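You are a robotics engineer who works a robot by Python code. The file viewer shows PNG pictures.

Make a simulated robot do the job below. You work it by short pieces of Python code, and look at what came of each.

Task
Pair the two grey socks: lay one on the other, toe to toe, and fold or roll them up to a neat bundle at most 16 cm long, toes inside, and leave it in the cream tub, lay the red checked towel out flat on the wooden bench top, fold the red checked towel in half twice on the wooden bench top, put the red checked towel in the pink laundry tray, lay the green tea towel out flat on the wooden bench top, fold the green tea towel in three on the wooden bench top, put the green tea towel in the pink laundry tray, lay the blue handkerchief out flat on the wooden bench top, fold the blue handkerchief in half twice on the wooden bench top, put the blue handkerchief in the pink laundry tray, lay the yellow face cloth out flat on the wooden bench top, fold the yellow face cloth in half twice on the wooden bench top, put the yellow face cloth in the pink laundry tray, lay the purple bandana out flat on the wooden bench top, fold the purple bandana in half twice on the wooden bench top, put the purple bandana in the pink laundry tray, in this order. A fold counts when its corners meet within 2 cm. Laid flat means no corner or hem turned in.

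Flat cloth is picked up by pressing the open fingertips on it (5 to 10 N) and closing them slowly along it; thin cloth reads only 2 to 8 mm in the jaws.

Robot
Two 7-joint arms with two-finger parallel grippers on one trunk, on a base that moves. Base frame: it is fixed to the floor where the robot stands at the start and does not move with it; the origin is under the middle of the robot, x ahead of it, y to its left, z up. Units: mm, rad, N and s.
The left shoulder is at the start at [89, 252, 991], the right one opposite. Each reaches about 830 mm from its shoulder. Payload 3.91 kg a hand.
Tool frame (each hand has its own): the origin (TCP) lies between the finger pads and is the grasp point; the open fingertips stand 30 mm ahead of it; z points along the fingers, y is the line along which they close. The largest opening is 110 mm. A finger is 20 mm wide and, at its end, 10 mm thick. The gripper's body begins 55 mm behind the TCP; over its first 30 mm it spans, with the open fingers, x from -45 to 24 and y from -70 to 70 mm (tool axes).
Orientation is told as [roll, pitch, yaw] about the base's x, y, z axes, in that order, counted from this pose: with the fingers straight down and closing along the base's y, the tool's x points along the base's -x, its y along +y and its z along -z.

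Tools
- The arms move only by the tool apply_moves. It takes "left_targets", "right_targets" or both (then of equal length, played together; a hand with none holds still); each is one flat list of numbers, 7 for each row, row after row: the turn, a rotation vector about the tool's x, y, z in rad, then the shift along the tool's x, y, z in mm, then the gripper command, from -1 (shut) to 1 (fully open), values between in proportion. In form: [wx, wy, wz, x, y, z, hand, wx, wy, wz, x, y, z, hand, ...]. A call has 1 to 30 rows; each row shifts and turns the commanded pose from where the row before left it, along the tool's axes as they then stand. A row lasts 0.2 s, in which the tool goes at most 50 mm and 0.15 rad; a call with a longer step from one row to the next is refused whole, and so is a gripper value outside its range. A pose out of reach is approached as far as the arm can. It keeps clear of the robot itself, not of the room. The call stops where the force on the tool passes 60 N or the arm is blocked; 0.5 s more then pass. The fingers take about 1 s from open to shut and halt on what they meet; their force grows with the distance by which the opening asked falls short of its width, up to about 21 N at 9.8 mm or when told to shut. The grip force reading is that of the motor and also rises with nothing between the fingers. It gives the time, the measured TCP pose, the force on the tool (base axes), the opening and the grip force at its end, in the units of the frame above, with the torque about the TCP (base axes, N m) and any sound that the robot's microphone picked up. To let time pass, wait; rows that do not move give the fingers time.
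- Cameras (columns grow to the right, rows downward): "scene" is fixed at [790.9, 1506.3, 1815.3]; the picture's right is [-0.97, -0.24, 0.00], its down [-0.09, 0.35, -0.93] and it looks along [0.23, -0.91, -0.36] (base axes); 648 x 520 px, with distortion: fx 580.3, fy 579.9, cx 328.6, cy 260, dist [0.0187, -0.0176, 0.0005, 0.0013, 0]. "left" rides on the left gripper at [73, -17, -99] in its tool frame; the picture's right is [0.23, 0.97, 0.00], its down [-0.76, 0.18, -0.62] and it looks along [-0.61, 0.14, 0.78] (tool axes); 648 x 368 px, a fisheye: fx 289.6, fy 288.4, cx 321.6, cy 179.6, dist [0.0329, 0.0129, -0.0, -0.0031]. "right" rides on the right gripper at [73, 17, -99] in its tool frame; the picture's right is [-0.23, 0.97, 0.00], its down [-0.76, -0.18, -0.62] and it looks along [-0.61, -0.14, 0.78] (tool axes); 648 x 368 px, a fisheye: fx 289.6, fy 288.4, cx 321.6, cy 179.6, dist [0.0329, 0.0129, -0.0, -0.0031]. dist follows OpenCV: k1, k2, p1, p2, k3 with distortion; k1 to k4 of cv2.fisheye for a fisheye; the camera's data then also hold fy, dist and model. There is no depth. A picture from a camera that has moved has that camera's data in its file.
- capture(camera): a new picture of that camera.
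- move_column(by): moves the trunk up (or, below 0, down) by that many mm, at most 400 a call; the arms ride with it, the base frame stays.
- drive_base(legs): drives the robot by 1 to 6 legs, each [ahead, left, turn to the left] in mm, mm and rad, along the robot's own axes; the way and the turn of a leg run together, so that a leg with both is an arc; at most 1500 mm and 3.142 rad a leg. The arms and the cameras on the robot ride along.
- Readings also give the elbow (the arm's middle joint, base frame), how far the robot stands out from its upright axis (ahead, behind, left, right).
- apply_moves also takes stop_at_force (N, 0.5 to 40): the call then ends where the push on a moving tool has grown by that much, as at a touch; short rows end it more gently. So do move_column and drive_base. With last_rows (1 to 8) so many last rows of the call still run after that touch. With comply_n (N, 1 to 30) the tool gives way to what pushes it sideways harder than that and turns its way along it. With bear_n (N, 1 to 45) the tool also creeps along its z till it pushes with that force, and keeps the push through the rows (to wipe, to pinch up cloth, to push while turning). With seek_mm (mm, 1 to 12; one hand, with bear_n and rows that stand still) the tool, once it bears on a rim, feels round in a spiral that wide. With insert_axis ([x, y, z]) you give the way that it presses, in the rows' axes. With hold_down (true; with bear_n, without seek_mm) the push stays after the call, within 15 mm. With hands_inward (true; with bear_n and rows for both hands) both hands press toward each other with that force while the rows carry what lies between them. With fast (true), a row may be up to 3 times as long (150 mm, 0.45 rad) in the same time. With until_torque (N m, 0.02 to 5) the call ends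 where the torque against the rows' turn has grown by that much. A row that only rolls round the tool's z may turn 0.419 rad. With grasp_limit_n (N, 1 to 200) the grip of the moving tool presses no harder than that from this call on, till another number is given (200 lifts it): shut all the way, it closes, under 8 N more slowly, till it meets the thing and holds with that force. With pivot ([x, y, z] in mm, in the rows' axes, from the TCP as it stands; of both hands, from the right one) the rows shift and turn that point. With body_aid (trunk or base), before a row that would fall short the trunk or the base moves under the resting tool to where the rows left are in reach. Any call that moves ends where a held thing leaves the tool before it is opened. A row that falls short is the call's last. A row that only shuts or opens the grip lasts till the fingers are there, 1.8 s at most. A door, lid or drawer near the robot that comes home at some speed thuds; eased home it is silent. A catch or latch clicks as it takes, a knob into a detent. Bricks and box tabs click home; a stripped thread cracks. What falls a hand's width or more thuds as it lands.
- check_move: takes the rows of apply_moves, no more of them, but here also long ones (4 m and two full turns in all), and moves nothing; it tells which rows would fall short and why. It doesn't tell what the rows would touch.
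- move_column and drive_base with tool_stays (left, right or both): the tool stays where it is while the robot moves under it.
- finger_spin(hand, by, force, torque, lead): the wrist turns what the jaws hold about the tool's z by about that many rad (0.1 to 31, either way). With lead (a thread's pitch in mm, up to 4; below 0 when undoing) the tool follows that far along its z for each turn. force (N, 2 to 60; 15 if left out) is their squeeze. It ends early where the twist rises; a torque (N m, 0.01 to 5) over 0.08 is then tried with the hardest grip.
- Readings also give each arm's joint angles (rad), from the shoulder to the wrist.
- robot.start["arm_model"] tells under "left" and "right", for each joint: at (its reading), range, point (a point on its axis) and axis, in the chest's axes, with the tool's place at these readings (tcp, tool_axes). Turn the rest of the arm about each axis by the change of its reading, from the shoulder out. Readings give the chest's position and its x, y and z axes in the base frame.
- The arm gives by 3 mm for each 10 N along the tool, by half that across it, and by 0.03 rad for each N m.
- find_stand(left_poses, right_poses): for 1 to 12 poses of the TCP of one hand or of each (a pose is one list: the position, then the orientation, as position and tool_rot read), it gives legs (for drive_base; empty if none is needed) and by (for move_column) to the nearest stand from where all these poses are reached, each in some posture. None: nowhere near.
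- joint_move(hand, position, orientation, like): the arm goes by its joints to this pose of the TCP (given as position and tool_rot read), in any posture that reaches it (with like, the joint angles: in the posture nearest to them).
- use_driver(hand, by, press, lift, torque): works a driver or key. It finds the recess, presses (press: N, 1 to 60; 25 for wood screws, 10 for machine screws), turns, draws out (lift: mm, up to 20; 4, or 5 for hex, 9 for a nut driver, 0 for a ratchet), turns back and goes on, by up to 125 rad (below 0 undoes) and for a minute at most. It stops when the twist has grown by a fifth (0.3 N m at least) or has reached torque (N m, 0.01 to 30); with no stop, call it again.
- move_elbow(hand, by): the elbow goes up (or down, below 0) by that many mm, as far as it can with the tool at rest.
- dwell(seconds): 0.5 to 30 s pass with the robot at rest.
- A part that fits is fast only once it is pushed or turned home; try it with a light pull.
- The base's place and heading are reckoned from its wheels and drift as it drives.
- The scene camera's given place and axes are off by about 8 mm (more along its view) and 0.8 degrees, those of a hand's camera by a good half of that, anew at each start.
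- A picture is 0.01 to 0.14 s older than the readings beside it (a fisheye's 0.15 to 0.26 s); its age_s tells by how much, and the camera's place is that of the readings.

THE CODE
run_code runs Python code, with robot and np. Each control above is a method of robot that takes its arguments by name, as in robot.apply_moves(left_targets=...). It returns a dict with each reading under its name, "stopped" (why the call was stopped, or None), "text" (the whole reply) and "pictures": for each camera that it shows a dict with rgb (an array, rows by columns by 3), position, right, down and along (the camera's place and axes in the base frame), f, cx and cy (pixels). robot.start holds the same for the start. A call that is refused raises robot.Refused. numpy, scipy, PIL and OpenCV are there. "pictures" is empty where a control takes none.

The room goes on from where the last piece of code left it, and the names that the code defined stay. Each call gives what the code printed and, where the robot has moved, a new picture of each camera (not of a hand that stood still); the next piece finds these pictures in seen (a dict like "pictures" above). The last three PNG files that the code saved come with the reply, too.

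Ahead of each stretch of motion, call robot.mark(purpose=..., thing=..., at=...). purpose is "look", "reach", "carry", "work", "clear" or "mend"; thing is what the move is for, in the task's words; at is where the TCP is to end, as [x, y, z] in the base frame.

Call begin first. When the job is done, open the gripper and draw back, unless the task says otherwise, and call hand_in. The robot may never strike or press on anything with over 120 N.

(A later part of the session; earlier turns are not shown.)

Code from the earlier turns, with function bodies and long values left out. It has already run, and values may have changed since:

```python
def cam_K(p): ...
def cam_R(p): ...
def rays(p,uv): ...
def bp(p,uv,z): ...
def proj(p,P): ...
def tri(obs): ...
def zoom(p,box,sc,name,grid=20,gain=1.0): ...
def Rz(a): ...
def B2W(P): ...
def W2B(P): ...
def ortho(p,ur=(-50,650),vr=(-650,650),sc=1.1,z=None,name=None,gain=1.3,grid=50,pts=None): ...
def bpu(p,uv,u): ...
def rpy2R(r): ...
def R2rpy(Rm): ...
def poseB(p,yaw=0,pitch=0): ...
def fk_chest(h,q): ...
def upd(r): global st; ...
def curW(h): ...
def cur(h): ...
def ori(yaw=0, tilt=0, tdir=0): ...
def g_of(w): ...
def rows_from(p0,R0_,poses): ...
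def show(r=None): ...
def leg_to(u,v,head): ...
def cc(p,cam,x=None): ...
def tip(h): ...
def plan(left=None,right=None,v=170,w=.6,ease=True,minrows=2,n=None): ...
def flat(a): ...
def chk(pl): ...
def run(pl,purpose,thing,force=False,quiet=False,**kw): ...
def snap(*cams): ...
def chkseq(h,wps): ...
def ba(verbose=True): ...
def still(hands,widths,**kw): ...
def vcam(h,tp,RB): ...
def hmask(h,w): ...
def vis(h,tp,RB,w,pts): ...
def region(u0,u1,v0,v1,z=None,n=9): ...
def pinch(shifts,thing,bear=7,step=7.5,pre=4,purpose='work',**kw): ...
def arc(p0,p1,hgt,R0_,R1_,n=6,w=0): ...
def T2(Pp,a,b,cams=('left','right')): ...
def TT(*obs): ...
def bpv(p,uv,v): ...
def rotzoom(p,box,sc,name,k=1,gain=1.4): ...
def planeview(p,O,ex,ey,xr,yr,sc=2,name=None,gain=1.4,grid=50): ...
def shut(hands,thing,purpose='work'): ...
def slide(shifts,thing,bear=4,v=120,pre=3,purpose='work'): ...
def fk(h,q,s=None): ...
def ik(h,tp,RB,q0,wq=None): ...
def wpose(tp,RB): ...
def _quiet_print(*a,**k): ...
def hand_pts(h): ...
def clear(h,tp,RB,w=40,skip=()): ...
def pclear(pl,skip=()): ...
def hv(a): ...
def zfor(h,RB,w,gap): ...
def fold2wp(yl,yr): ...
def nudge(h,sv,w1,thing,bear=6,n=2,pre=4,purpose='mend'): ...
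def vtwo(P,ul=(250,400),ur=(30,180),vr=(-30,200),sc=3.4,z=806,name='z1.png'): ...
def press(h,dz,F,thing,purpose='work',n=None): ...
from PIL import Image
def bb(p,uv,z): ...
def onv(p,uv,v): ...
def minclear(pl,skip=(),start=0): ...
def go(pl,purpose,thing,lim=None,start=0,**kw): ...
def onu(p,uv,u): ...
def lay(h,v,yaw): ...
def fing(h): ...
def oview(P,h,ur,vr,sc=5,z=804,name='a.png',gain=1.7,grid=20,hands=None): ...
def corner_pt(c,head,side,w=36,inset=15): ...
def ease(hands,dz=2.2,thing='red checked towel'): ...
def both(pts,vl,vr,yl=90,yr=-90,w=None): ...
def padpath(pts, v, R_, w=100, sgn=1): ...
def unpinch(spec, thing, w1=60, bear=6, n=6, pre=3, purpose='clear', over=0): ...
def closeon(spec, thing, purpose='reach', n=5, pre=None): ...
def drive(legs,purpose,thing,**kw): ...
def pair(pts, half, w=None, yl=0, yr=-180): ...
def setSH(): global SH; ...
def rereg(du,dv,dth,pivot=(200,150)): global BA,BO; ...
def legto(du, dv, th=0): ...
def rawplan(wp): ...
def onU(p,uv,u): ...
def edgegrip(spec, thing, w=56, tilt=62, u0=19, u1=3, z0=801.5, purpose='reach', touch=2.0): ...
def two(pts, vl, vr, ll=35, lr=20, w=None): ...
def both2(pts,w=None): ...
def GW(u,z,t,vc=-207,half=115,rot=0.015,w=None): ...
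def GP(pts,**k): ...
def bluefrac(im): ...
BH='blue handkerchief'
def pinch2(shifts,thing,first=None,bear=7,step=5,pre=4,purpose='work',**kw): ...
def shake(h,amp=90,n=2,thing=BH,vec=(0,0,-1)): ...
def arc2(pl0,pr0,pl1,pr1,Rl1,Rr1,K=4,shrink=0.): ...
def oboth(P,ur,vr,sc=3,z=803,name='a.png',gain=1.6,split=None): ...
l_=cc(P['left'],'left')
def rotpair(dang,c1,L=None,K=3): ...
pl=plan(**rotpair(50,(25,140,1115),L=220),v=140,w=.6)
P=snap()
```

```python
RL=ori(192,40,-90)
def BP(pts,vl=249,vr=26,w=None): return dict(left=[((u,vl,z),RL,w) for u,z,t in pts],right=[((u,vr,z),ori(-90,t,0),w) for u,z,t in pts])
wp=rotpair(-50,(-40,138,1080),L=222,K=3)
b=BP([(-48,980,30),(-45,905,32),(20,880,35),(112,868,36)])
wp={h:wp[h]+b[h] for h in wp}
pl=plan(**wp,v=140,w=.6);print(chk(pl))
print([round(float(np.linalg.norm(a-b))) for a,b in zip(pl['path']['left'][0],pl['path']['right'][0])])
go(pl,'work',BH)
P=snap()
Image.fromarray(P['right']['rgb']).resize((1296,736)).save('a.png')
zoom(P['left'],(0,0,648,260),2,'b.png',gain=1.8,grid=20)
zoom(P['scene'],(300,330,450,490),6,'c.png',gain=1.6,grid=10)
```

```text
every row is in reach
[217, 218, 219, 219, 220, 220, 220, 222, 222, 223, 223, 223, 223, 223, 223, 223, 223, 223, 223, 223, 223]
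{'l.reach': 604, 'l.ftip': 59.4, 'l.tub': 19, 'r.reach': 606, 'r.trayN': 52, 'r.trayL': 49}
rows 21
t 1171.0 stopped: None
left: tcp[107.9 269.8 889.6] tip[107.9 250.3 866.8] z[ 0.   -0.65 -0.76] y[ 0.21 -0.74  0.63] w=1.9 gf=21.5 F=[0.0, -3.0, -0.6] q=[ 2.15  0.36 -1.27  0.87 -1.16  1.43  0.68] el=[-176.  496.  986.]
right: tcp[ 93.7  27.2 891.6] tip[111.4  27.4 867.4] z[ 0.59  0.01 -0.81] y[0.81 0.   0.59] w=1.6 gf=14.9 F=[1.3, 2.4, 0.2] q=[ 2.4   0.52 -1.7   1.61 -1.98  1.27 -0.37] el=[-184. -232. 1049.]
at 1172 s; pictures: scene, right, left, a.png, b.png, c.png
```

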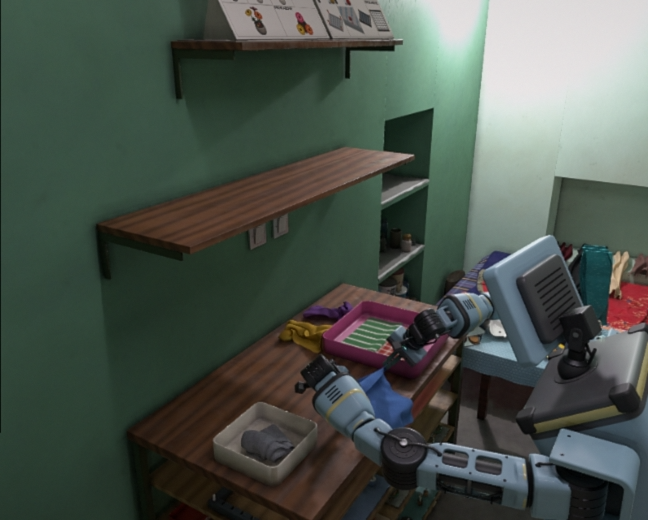

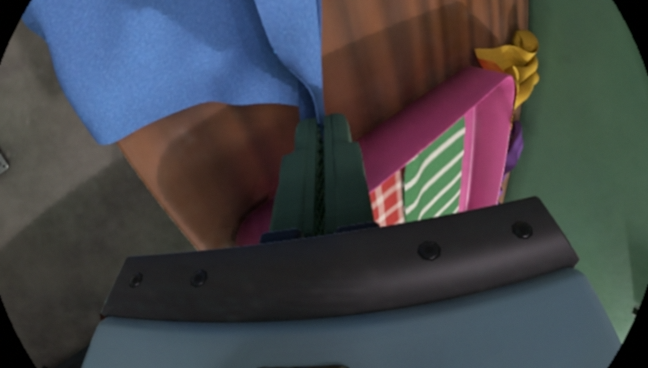

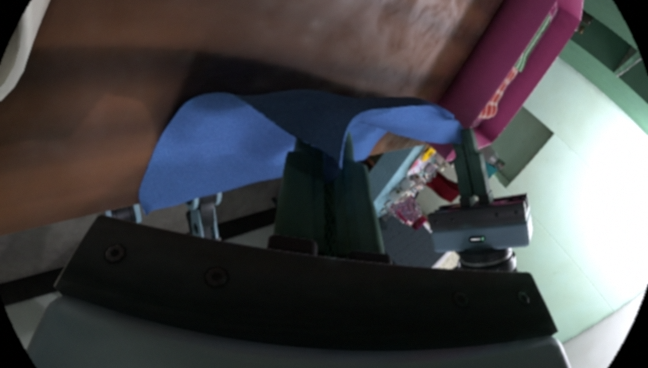

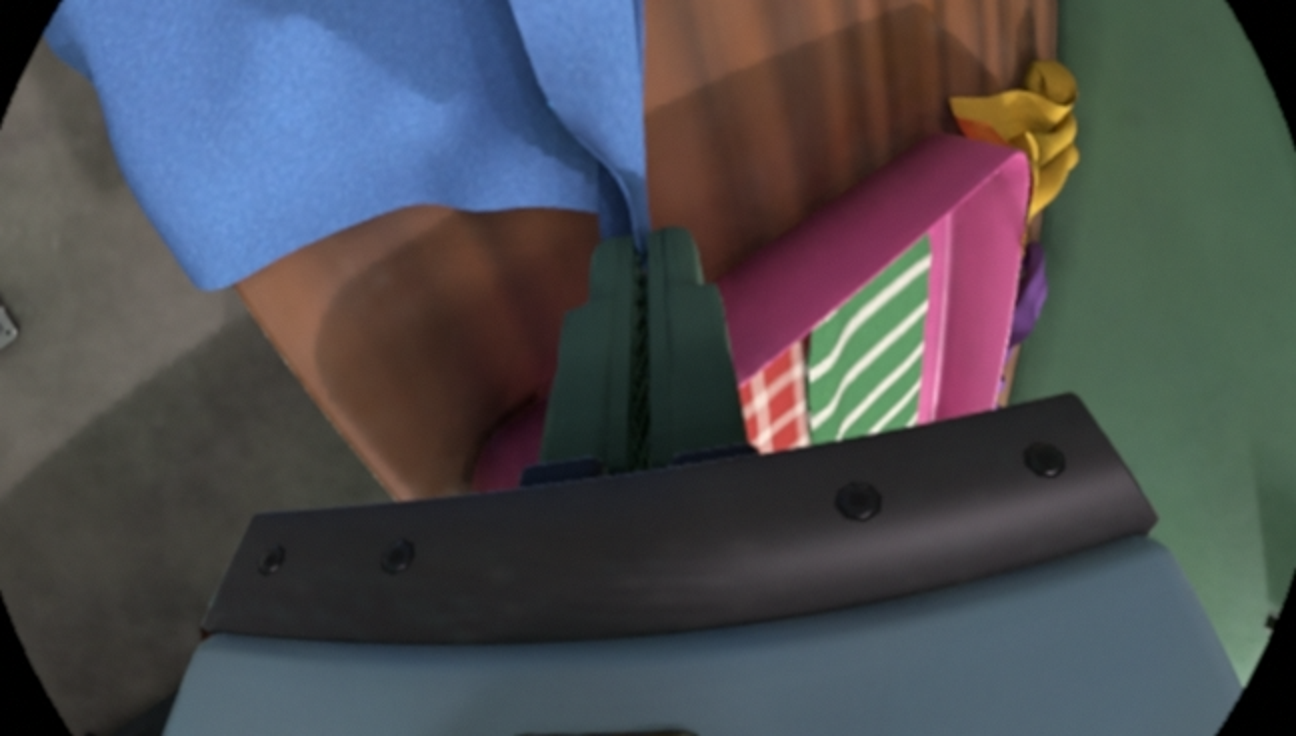

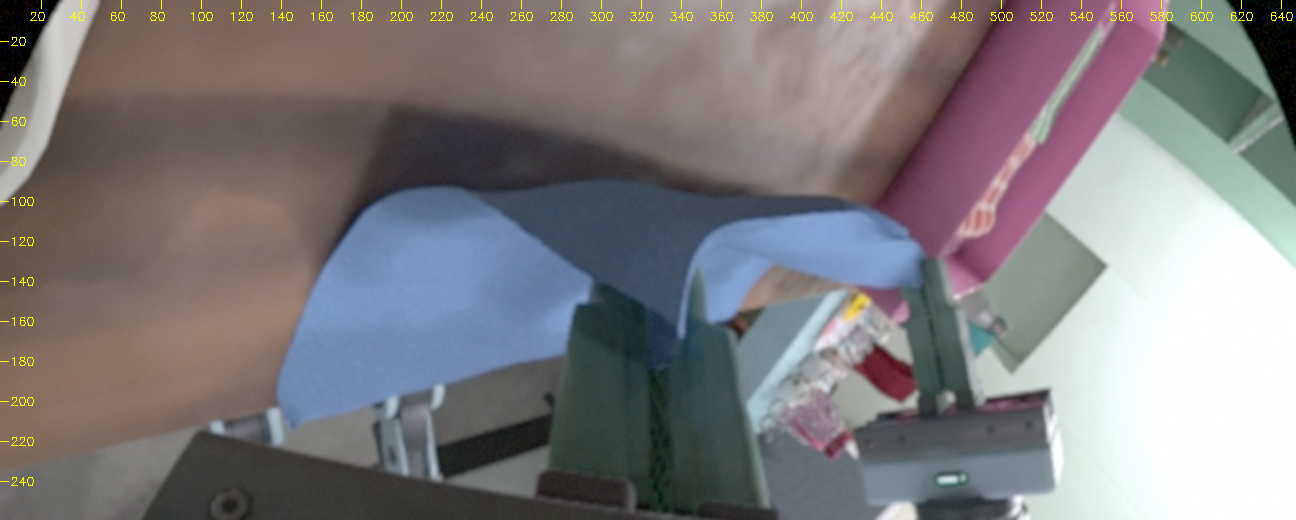

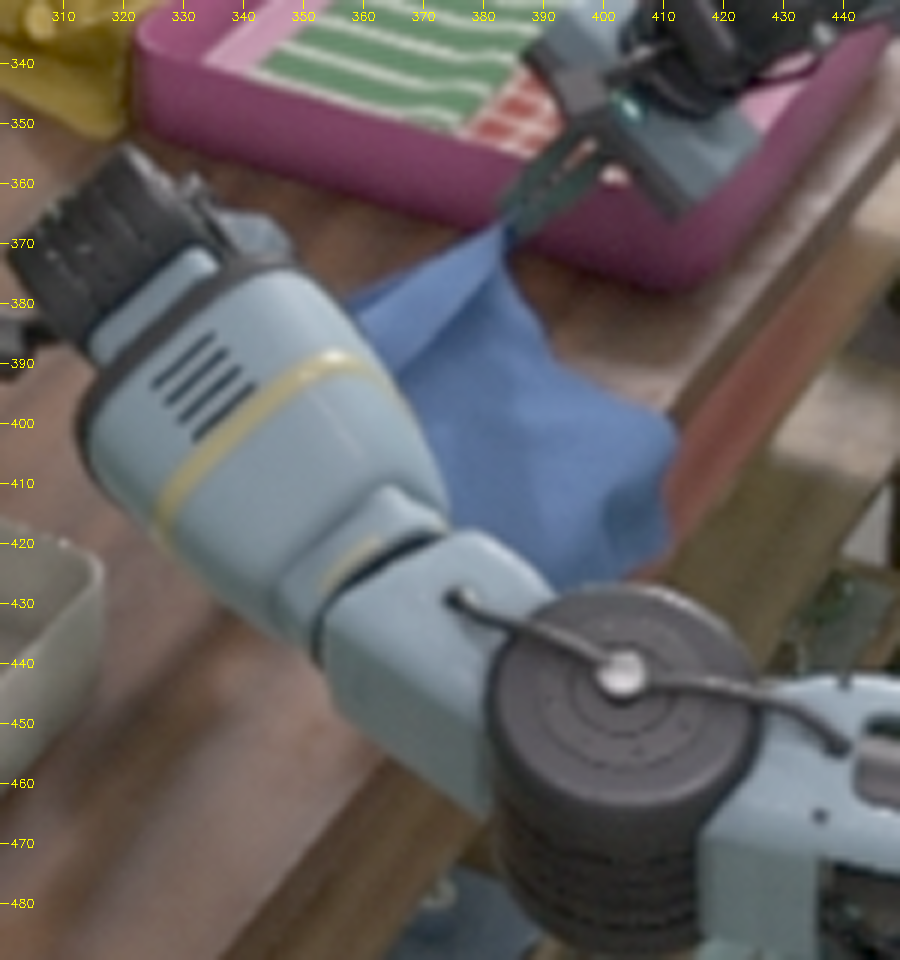

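```python
lg=legto(0,0,0.012);print(lg)
drive([lg],'work',BH)
P=snap()
Image.fromarray(P['right']['rgb']).resize((1296,736)).save('a.png')
zoom(P['left'],(0,0,648,260),2,'b.png',gain=1.8,grid=20)
zoom(P['scene'],(250,310,420,470),6,'c.png',gain=1.6,grid=10)
```

```text
[296.6, -2.8, -0.008]
base offset [-8.6  1. ] heading 0.012 dz 2
t 1181.0 stopped: None
left: tcp[404.1 267.2 890.2] tip[403.9 247.9 867.3] z[-0.01 -0.64 -0.76] y[ 0.21 -0.75  0.63] w=2.0 gf=20.9 F=[-1.4, -2.5, -0.9] q=[ 2.15  0.36 -1.27  0.86 -1.16  1.44  0.68] el=[122. 497. 988.]
right: tcp[387.5  22.9 890.6] tip[405.1  23.  866.4] z[ 0.59  0.   -0.81] y[ 0.81 -0.    0.59] w=1.6 gf=15.4 F=[0.0, 2.6, -0.7] q=[ 2.4   0.52 -1.7   1.61 -1.98  1.27 -0.38] el=[ 107. -239. 1050.]
at 1181 s; pictures: scene, right, left, a.png, b.png, c.png
```

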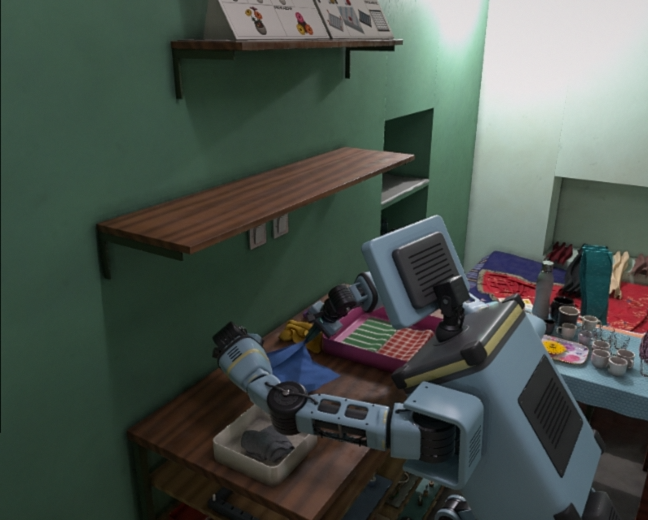

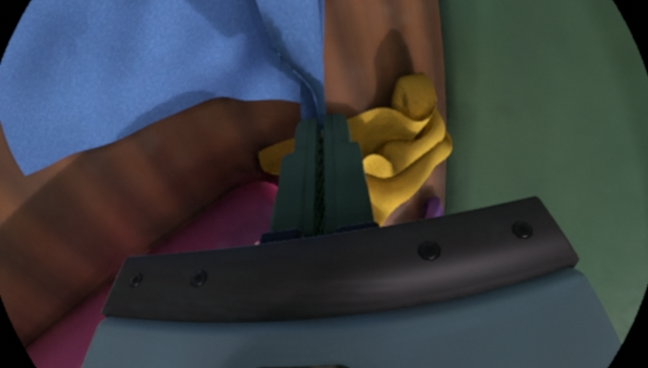

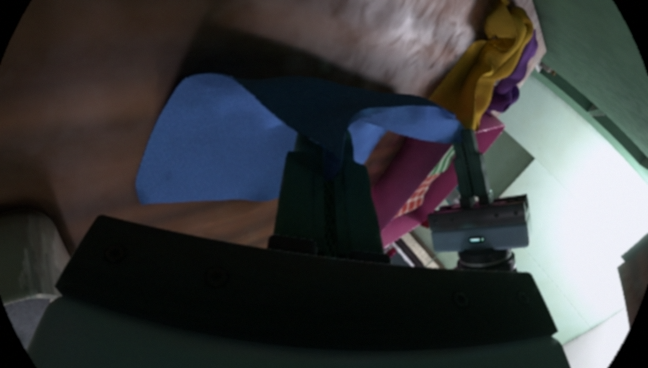

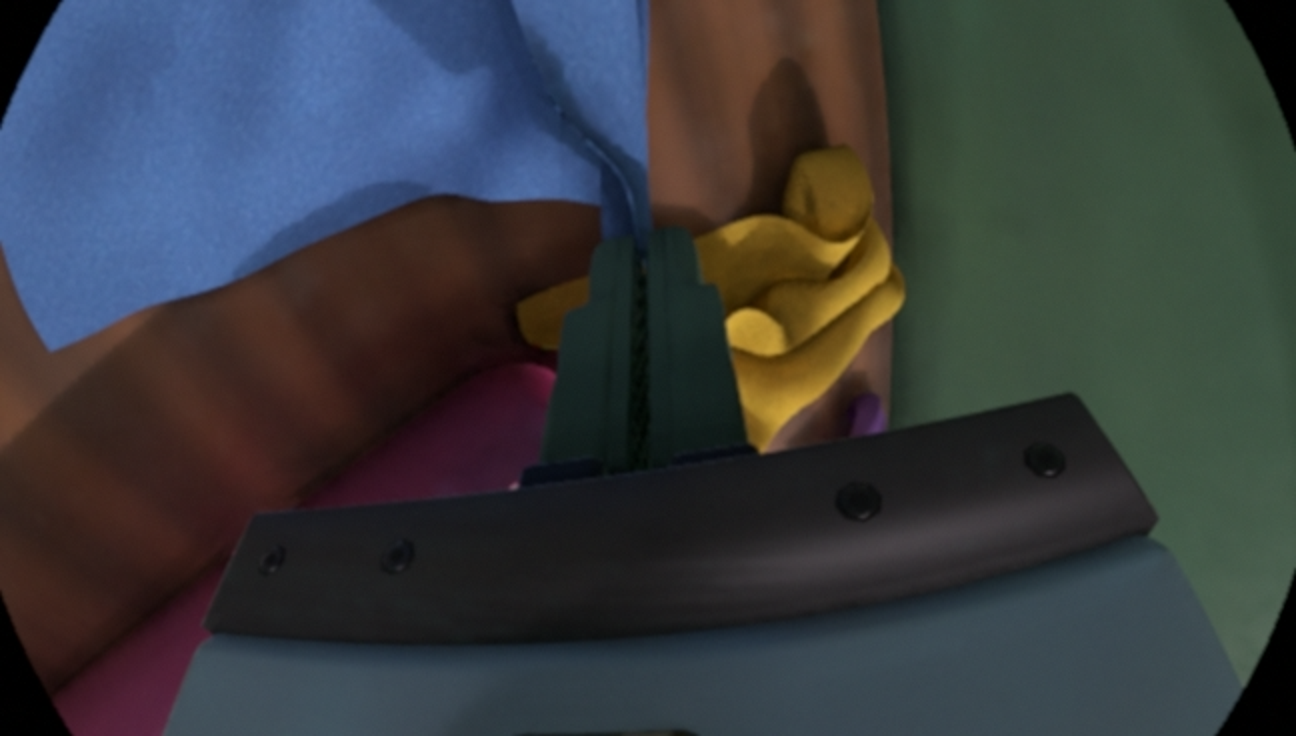

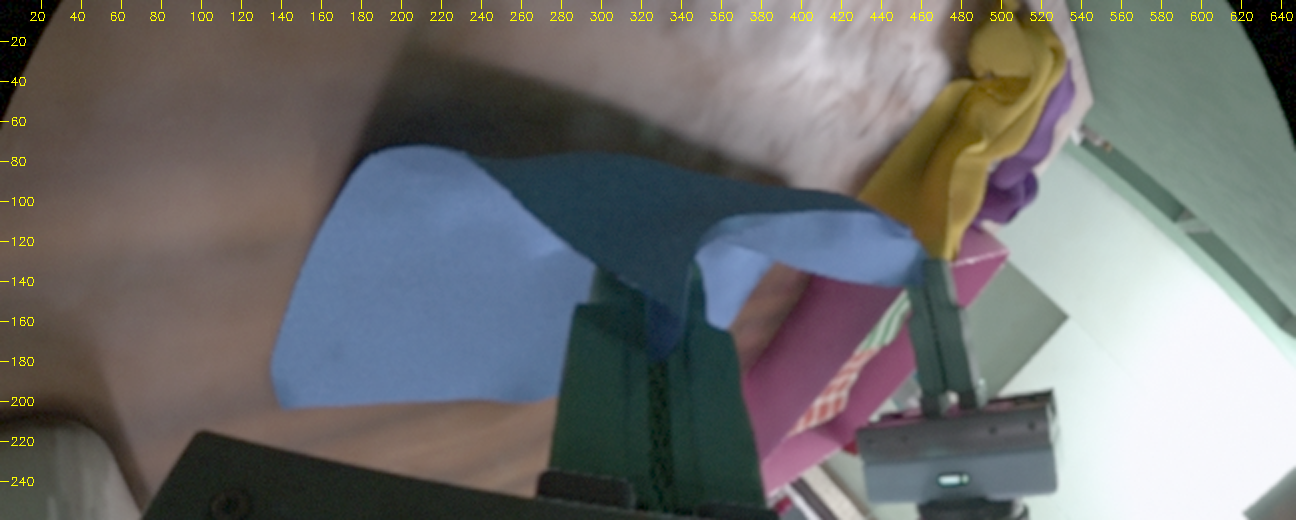

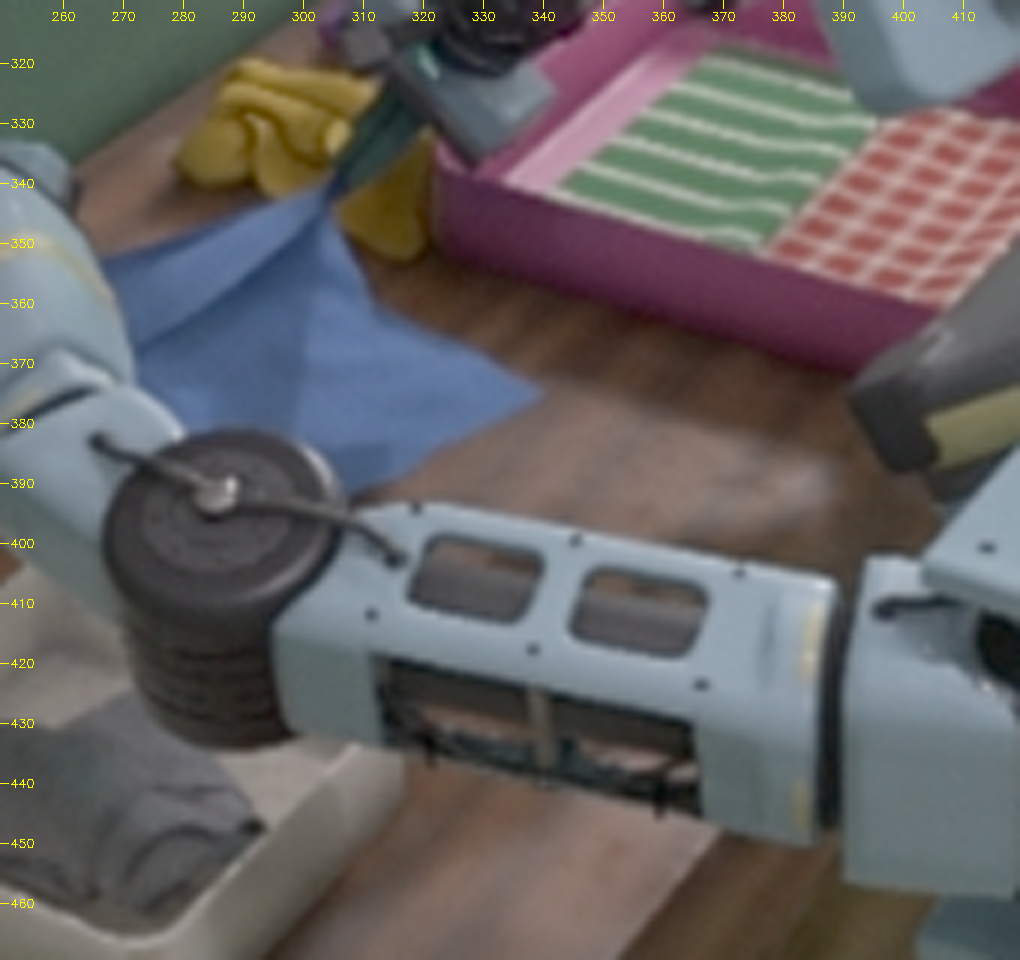

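```python
r_=cc(P['right'],'right');l_=cc(P['left'],'left')
print(bb(r_,(25,175),802),bb(l_,(140,203),802),bb(l_,(136,185),802),bb(l_,(275,199),802),bb(r_,(215,98),802))
a=ortho(l_,(140,470),(-40,340),2.6,z=802,gain=2.2,grid=20);b=ortho(r_,(140,470),(-40,340),2.6,z=802,gain=1.8,grid=20)
Image.fromarray(a).save('a.png');Image.fromarray(b).save('b.png')
import linecache,re
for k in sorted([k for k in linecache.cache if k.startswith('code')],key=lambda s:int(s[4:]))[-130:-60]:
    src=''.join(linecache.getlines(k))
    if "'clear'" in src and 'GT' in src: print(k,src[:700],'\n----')
```

```text
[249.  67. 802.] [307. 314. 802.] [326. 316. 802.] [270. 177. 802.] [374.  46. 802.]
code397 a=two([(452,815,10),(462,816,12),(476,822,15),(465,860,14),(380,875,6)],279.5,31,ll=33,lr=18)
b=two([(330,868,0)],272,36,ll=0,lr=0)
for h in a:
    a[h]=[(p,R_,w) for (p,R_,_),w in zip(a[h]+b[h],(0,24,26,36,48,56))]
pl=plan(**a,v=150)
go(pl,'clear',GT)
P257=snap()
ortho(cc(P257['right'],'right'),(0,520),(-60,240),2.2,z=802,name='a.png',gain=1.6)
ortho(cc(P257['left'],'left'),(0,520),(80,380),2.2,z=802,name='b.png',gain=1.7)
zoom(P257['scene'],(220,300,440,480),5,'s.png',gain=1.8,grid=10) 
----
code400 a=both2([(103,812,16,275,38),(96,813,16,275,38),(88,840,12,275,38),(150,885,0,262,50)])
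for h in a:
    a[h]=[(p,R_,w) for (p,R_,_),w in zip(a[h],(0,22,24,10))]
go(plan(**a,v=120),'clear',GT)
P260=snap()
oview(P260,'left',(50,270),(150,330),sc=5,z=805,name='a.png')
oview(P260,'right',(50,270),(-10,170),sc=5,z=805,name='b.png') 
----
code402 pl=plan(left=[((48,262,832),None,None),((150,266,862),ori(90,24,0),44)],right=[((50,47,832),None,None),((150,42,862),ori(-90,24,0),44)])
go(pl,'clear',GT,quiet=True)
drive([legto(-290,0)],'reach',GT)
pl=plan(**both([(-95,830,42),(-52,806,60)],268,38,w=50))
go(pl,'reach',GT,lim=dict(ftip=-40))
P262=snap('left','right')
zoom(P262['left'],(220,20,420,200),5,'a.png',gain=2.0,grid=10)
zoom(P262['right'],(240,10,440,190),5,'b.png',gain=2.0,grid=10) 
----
at 1181 s; pictures: a.png, b.png
```

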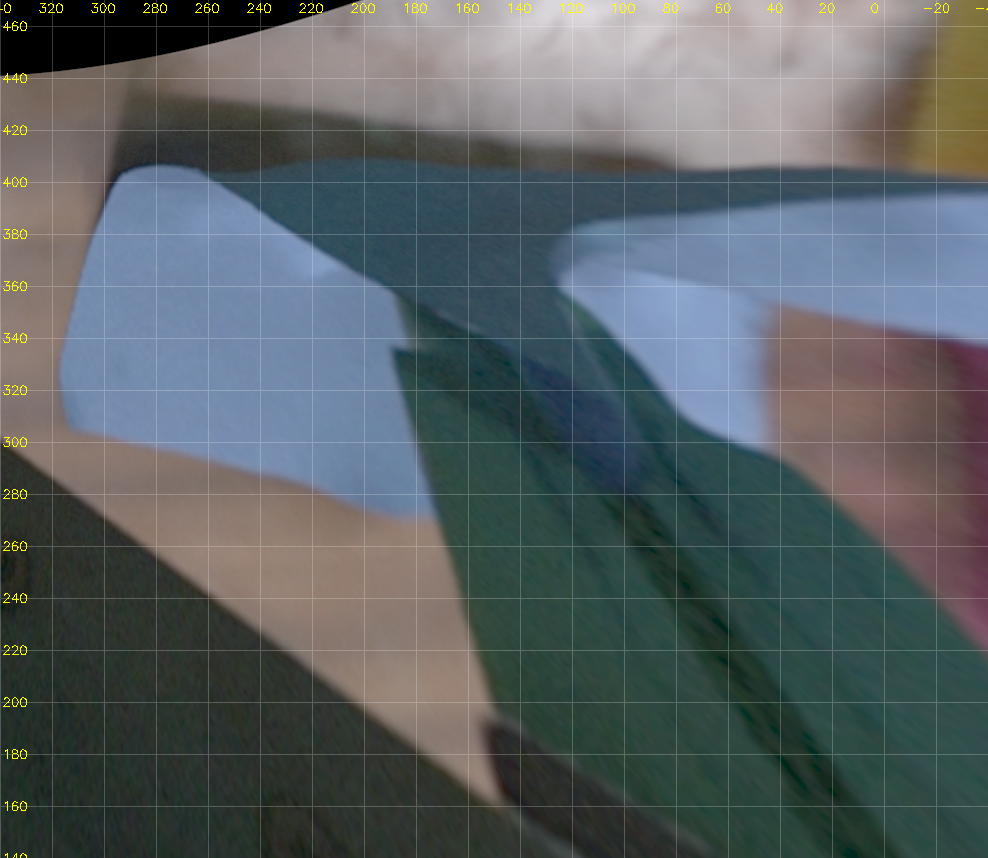

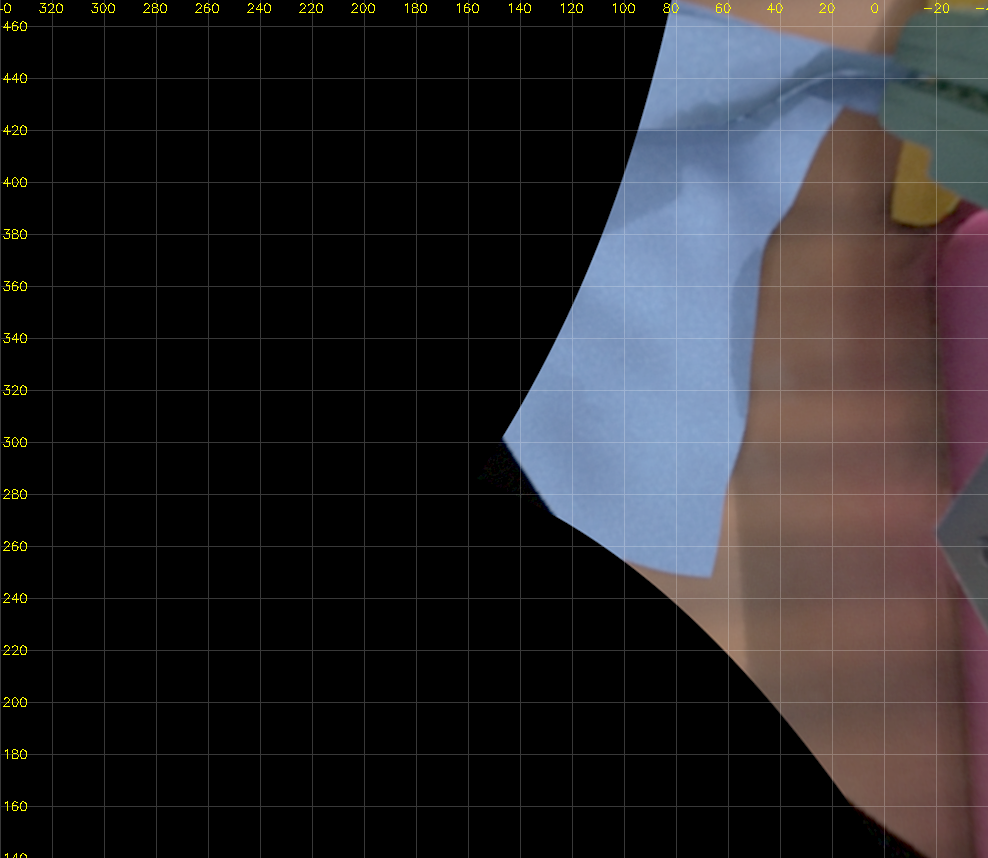

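```python
pl=plan(left=[((448,247,856),ori(212,41,-76),0),((492,248,838),ori(238,43,-58),0),((524,249,824),ori(258,45,-45),0)],
        right=[((430,26,849),ori(-88,33,0),0),((452,31,828),ori(-92,28,-5),0),((464,35,816),ori(-96,24,-10),0)],v=90,w=.5);print(chk(pl))
print([round(float(np.linalg.norm(a-b))) for a,b in zip(pl['path']['left'][0],pl['path']['right'][0])])
go(pl,'work',BH)
P=snap()
Image.fromarray(P['right']['rgb']).resize((1296,736)).save('a.png')
zoom(P['left'],(0,0,648,260),2,'b.png',gain=1.8,grid=20)
zoom(P['scene'],(200,300,370,460),6,'c.png',gain=1.6,grid=10)
```

```text
every row is in reach
[225, 224, 223, 222, 222, 221, 221, 221, 221, 221, 222, 222, 222]
{'l.reach': 616, 'l.bench': 32, 'l.ftip': 13.2, 'l.tub': 29, 'r.reach': 590, 'r.ftip': 10.7, 'r.trayL': 27, 'r.trayF': 47}
rows 13
t 1184.1 stopped: None
left: tcp[508.2 258.9 844.7] tip[523.  243.6 823.5] z[ 0.49 -0.51 -0.71] y[ 0.81 -0.04  0.59] w=2.0 gf=21.0 F=[-5.2, -6.8, 0.0] q=[ 2.12  0.27 -1.42  0.76 -1.41  0.87  1.71] el=[127. 470. 974.]
right: tcp[452.1  40.6 844.7] tip[464.4  38.9 817.4] z[ 0.41 -0.06 -0.91] y[ 0.91 -0.09  0.41] w=2.2 gf=15.4 F=[5.0, 7.5, 1.0] q=[ 2.3   0.24 -1.68  1.03 -1.8   1.3  -0.62] el=[ 138. -146. 1018.]
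at 1184 s; pictures: scene, right, left, a.png, b.png, c.png
```

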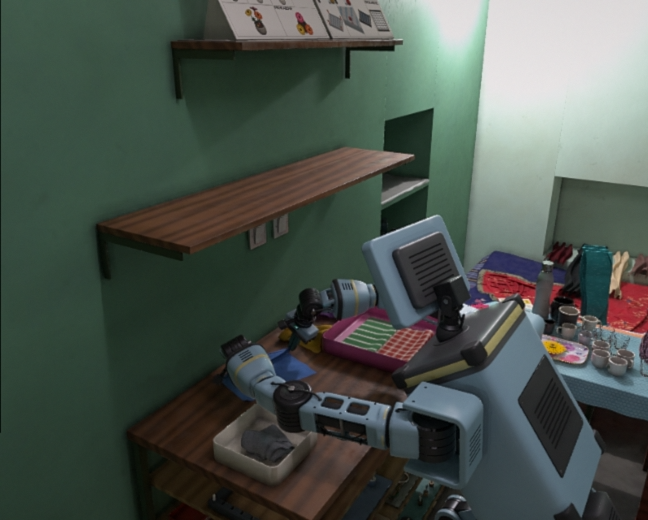

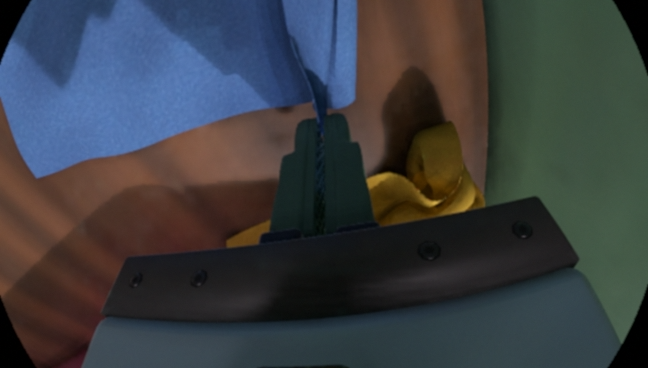

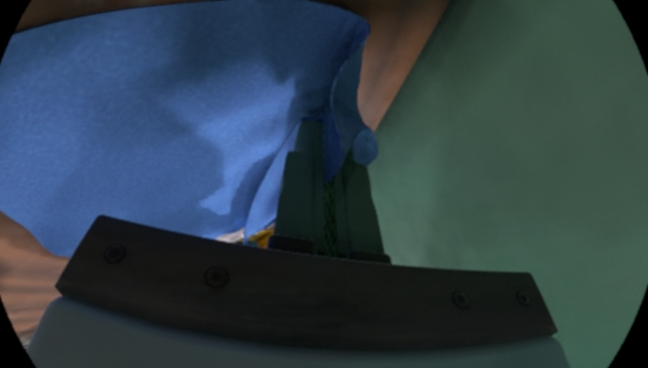

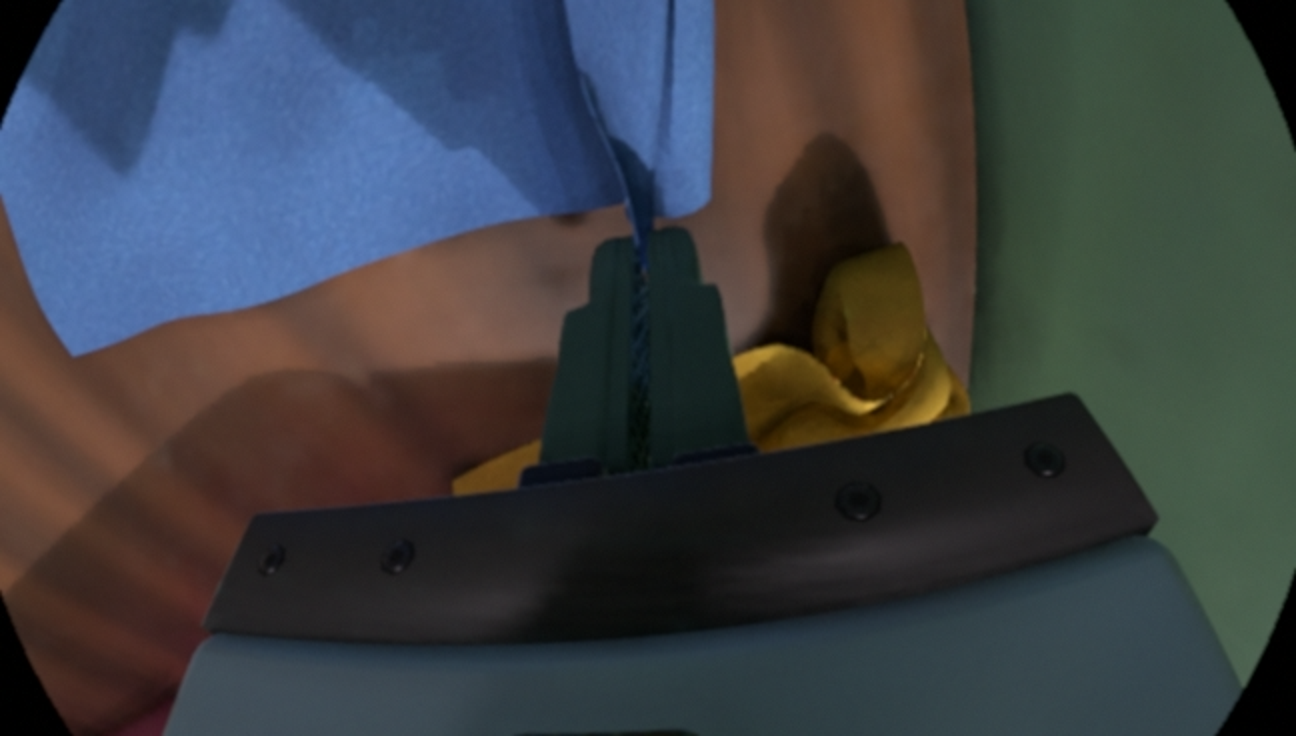

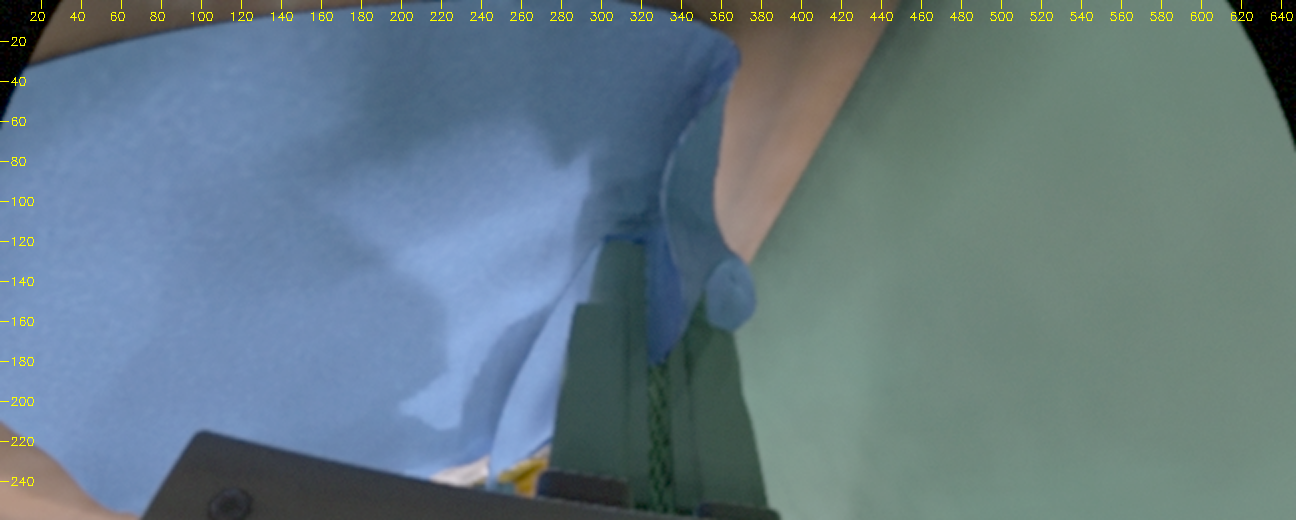

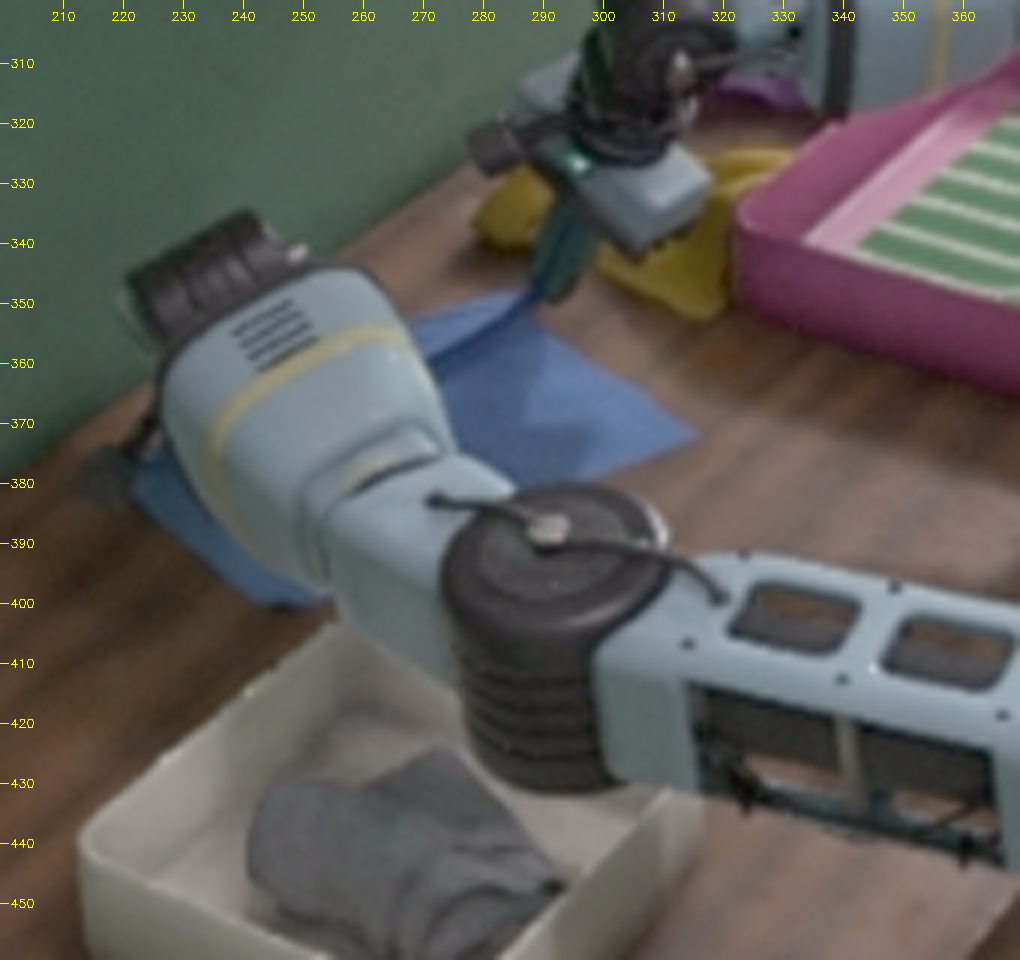

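```python
RLn=ori(245,44,-50)
pl=plan(left=[((517,238,830),RLn,0),((512,238,838),RLn,0),((512,238,838),RLn,0),((512,238,838),RLn,0),((512,238,838),RLn,0)],
        right=[((466,41,826),ori(-96,24,-10),0),((472,41,842),ori(-96,25,-10),0),((492,38,844),ori(-96,29,-10),28),((500,28,880),ori(-94,32,-5),30),((400,90,900),ori(-90,15,0),10)],v=130,w=.6);print(chk(pl))
go(pl,'clear',BH)
P=snap()
Image.fromarray(P['right']['rgb']).resize((1296,736)).save('a.png')
zoom(P['left'],(0,0,648,260),2,'b.png',gain=1.8,grid=20)
zoom(P['scene'],(200,300,370,460),6,'c.png',gain=1.6,grid=10)
```

```text
every row is in reach
{'l.reach': 620, 'l.bench': 32, 'l.ftip': 13.0, 'r.reach': 610, 'r.ftip': 12.3, 'r.trayL': 43, 'r.trayF': 54}
rows 12
t 1187.2 stopped: None
left: tcp[498.1 259.2 860.5] tip[511.8 243.6 838.8] z[ 0.46 -0.52 -0.72] y[ 0.74 -0.22  0.63] w=1.9 gf=20.7 F=[-0.2, 1.1, -0.1] q=[ 2.14  0.28 -1.4   0.78 -1.4   0.94  1.53] el=[127. 472. 984.]
right: tcp[393.   87.4 928.3] tip[400.5  86.9 899.3] z[ 0.25 -0.02 -0.97] y[ 0.97 -0.01  0.25] w=9.0 gf=0.0 F=[0.1, -0.4, 0.3] q=[ 2.41  0.19 -1.57  1.06 -1.61  1.56 -0.68] el=[ 133. -127. 1066.]
at 1187 s; pictures: scene, right, left, a.png, b.png, c.png
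```

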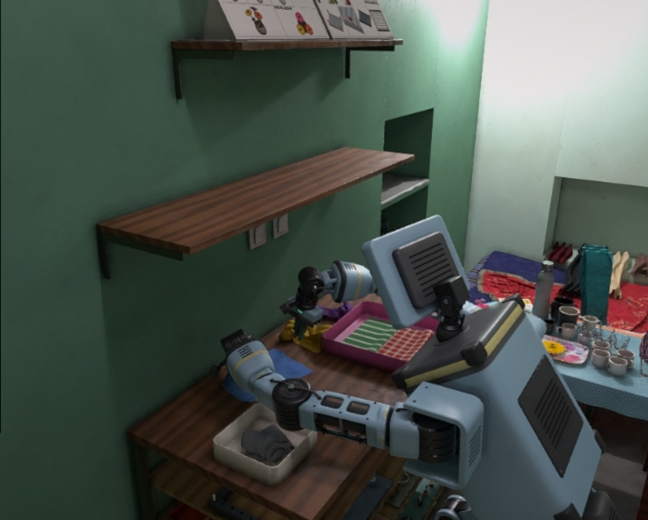

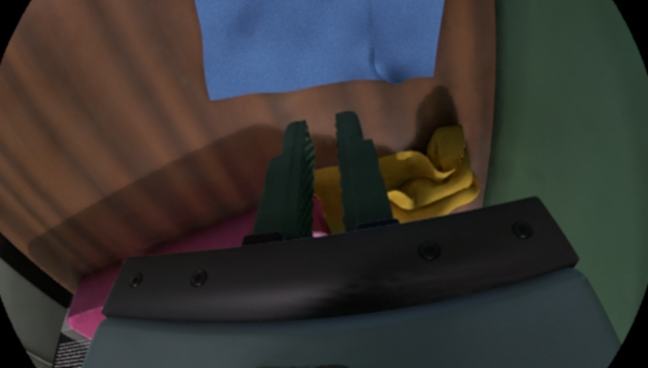

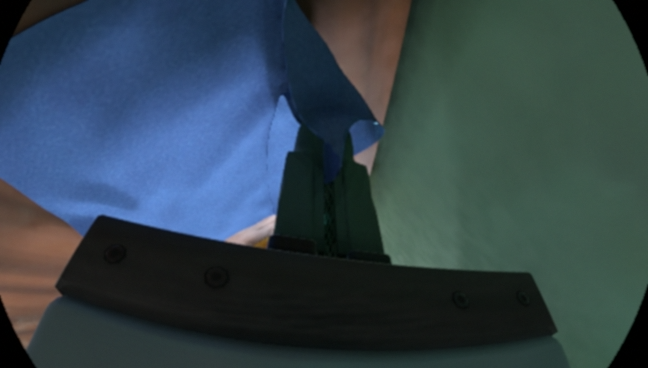

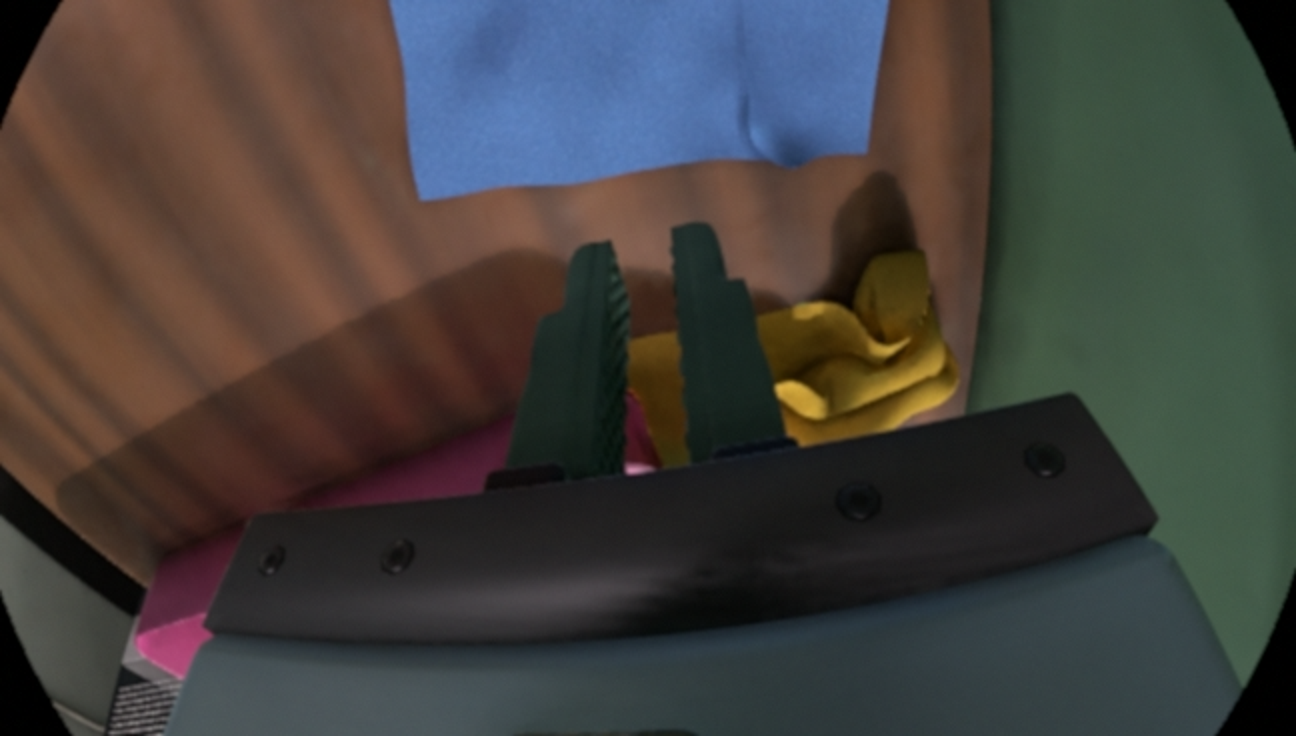

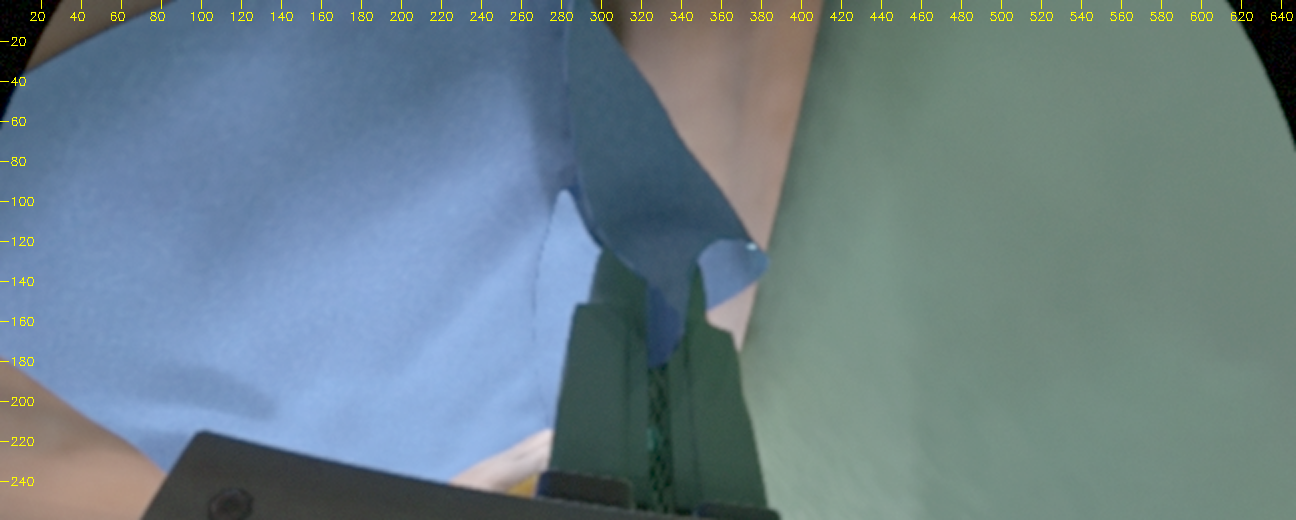

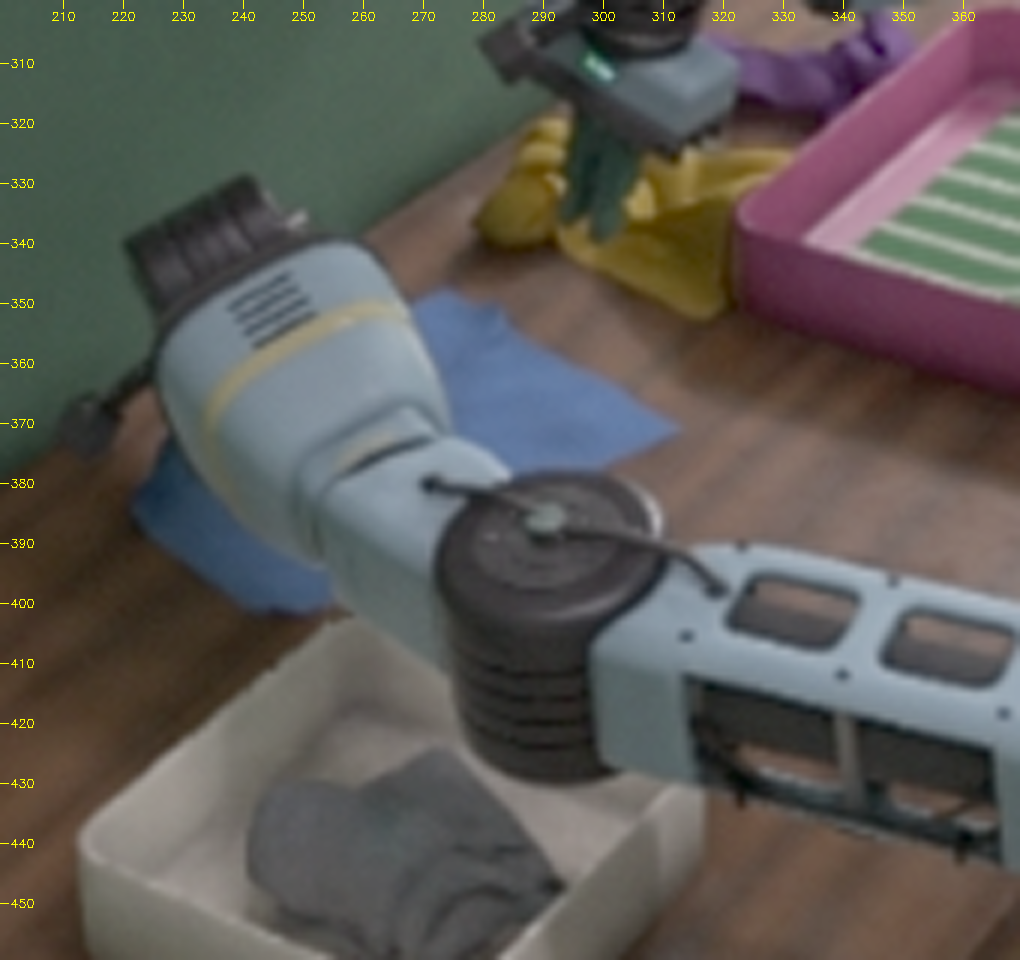

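```python
oview(P,'right',(290,610),(0,260),sc=3.4,z=802,name='a.png')
oview(P,'left',(290,610),(40,360),sc=3.2,z=802,name='b.png',gain=2.0)
zoom(P['right'],(330,0,460,100),8,'c.png',gain=1.5,grid=10)
```

```text
at 1187 s; pictures: a.png, b.png, c.png
```

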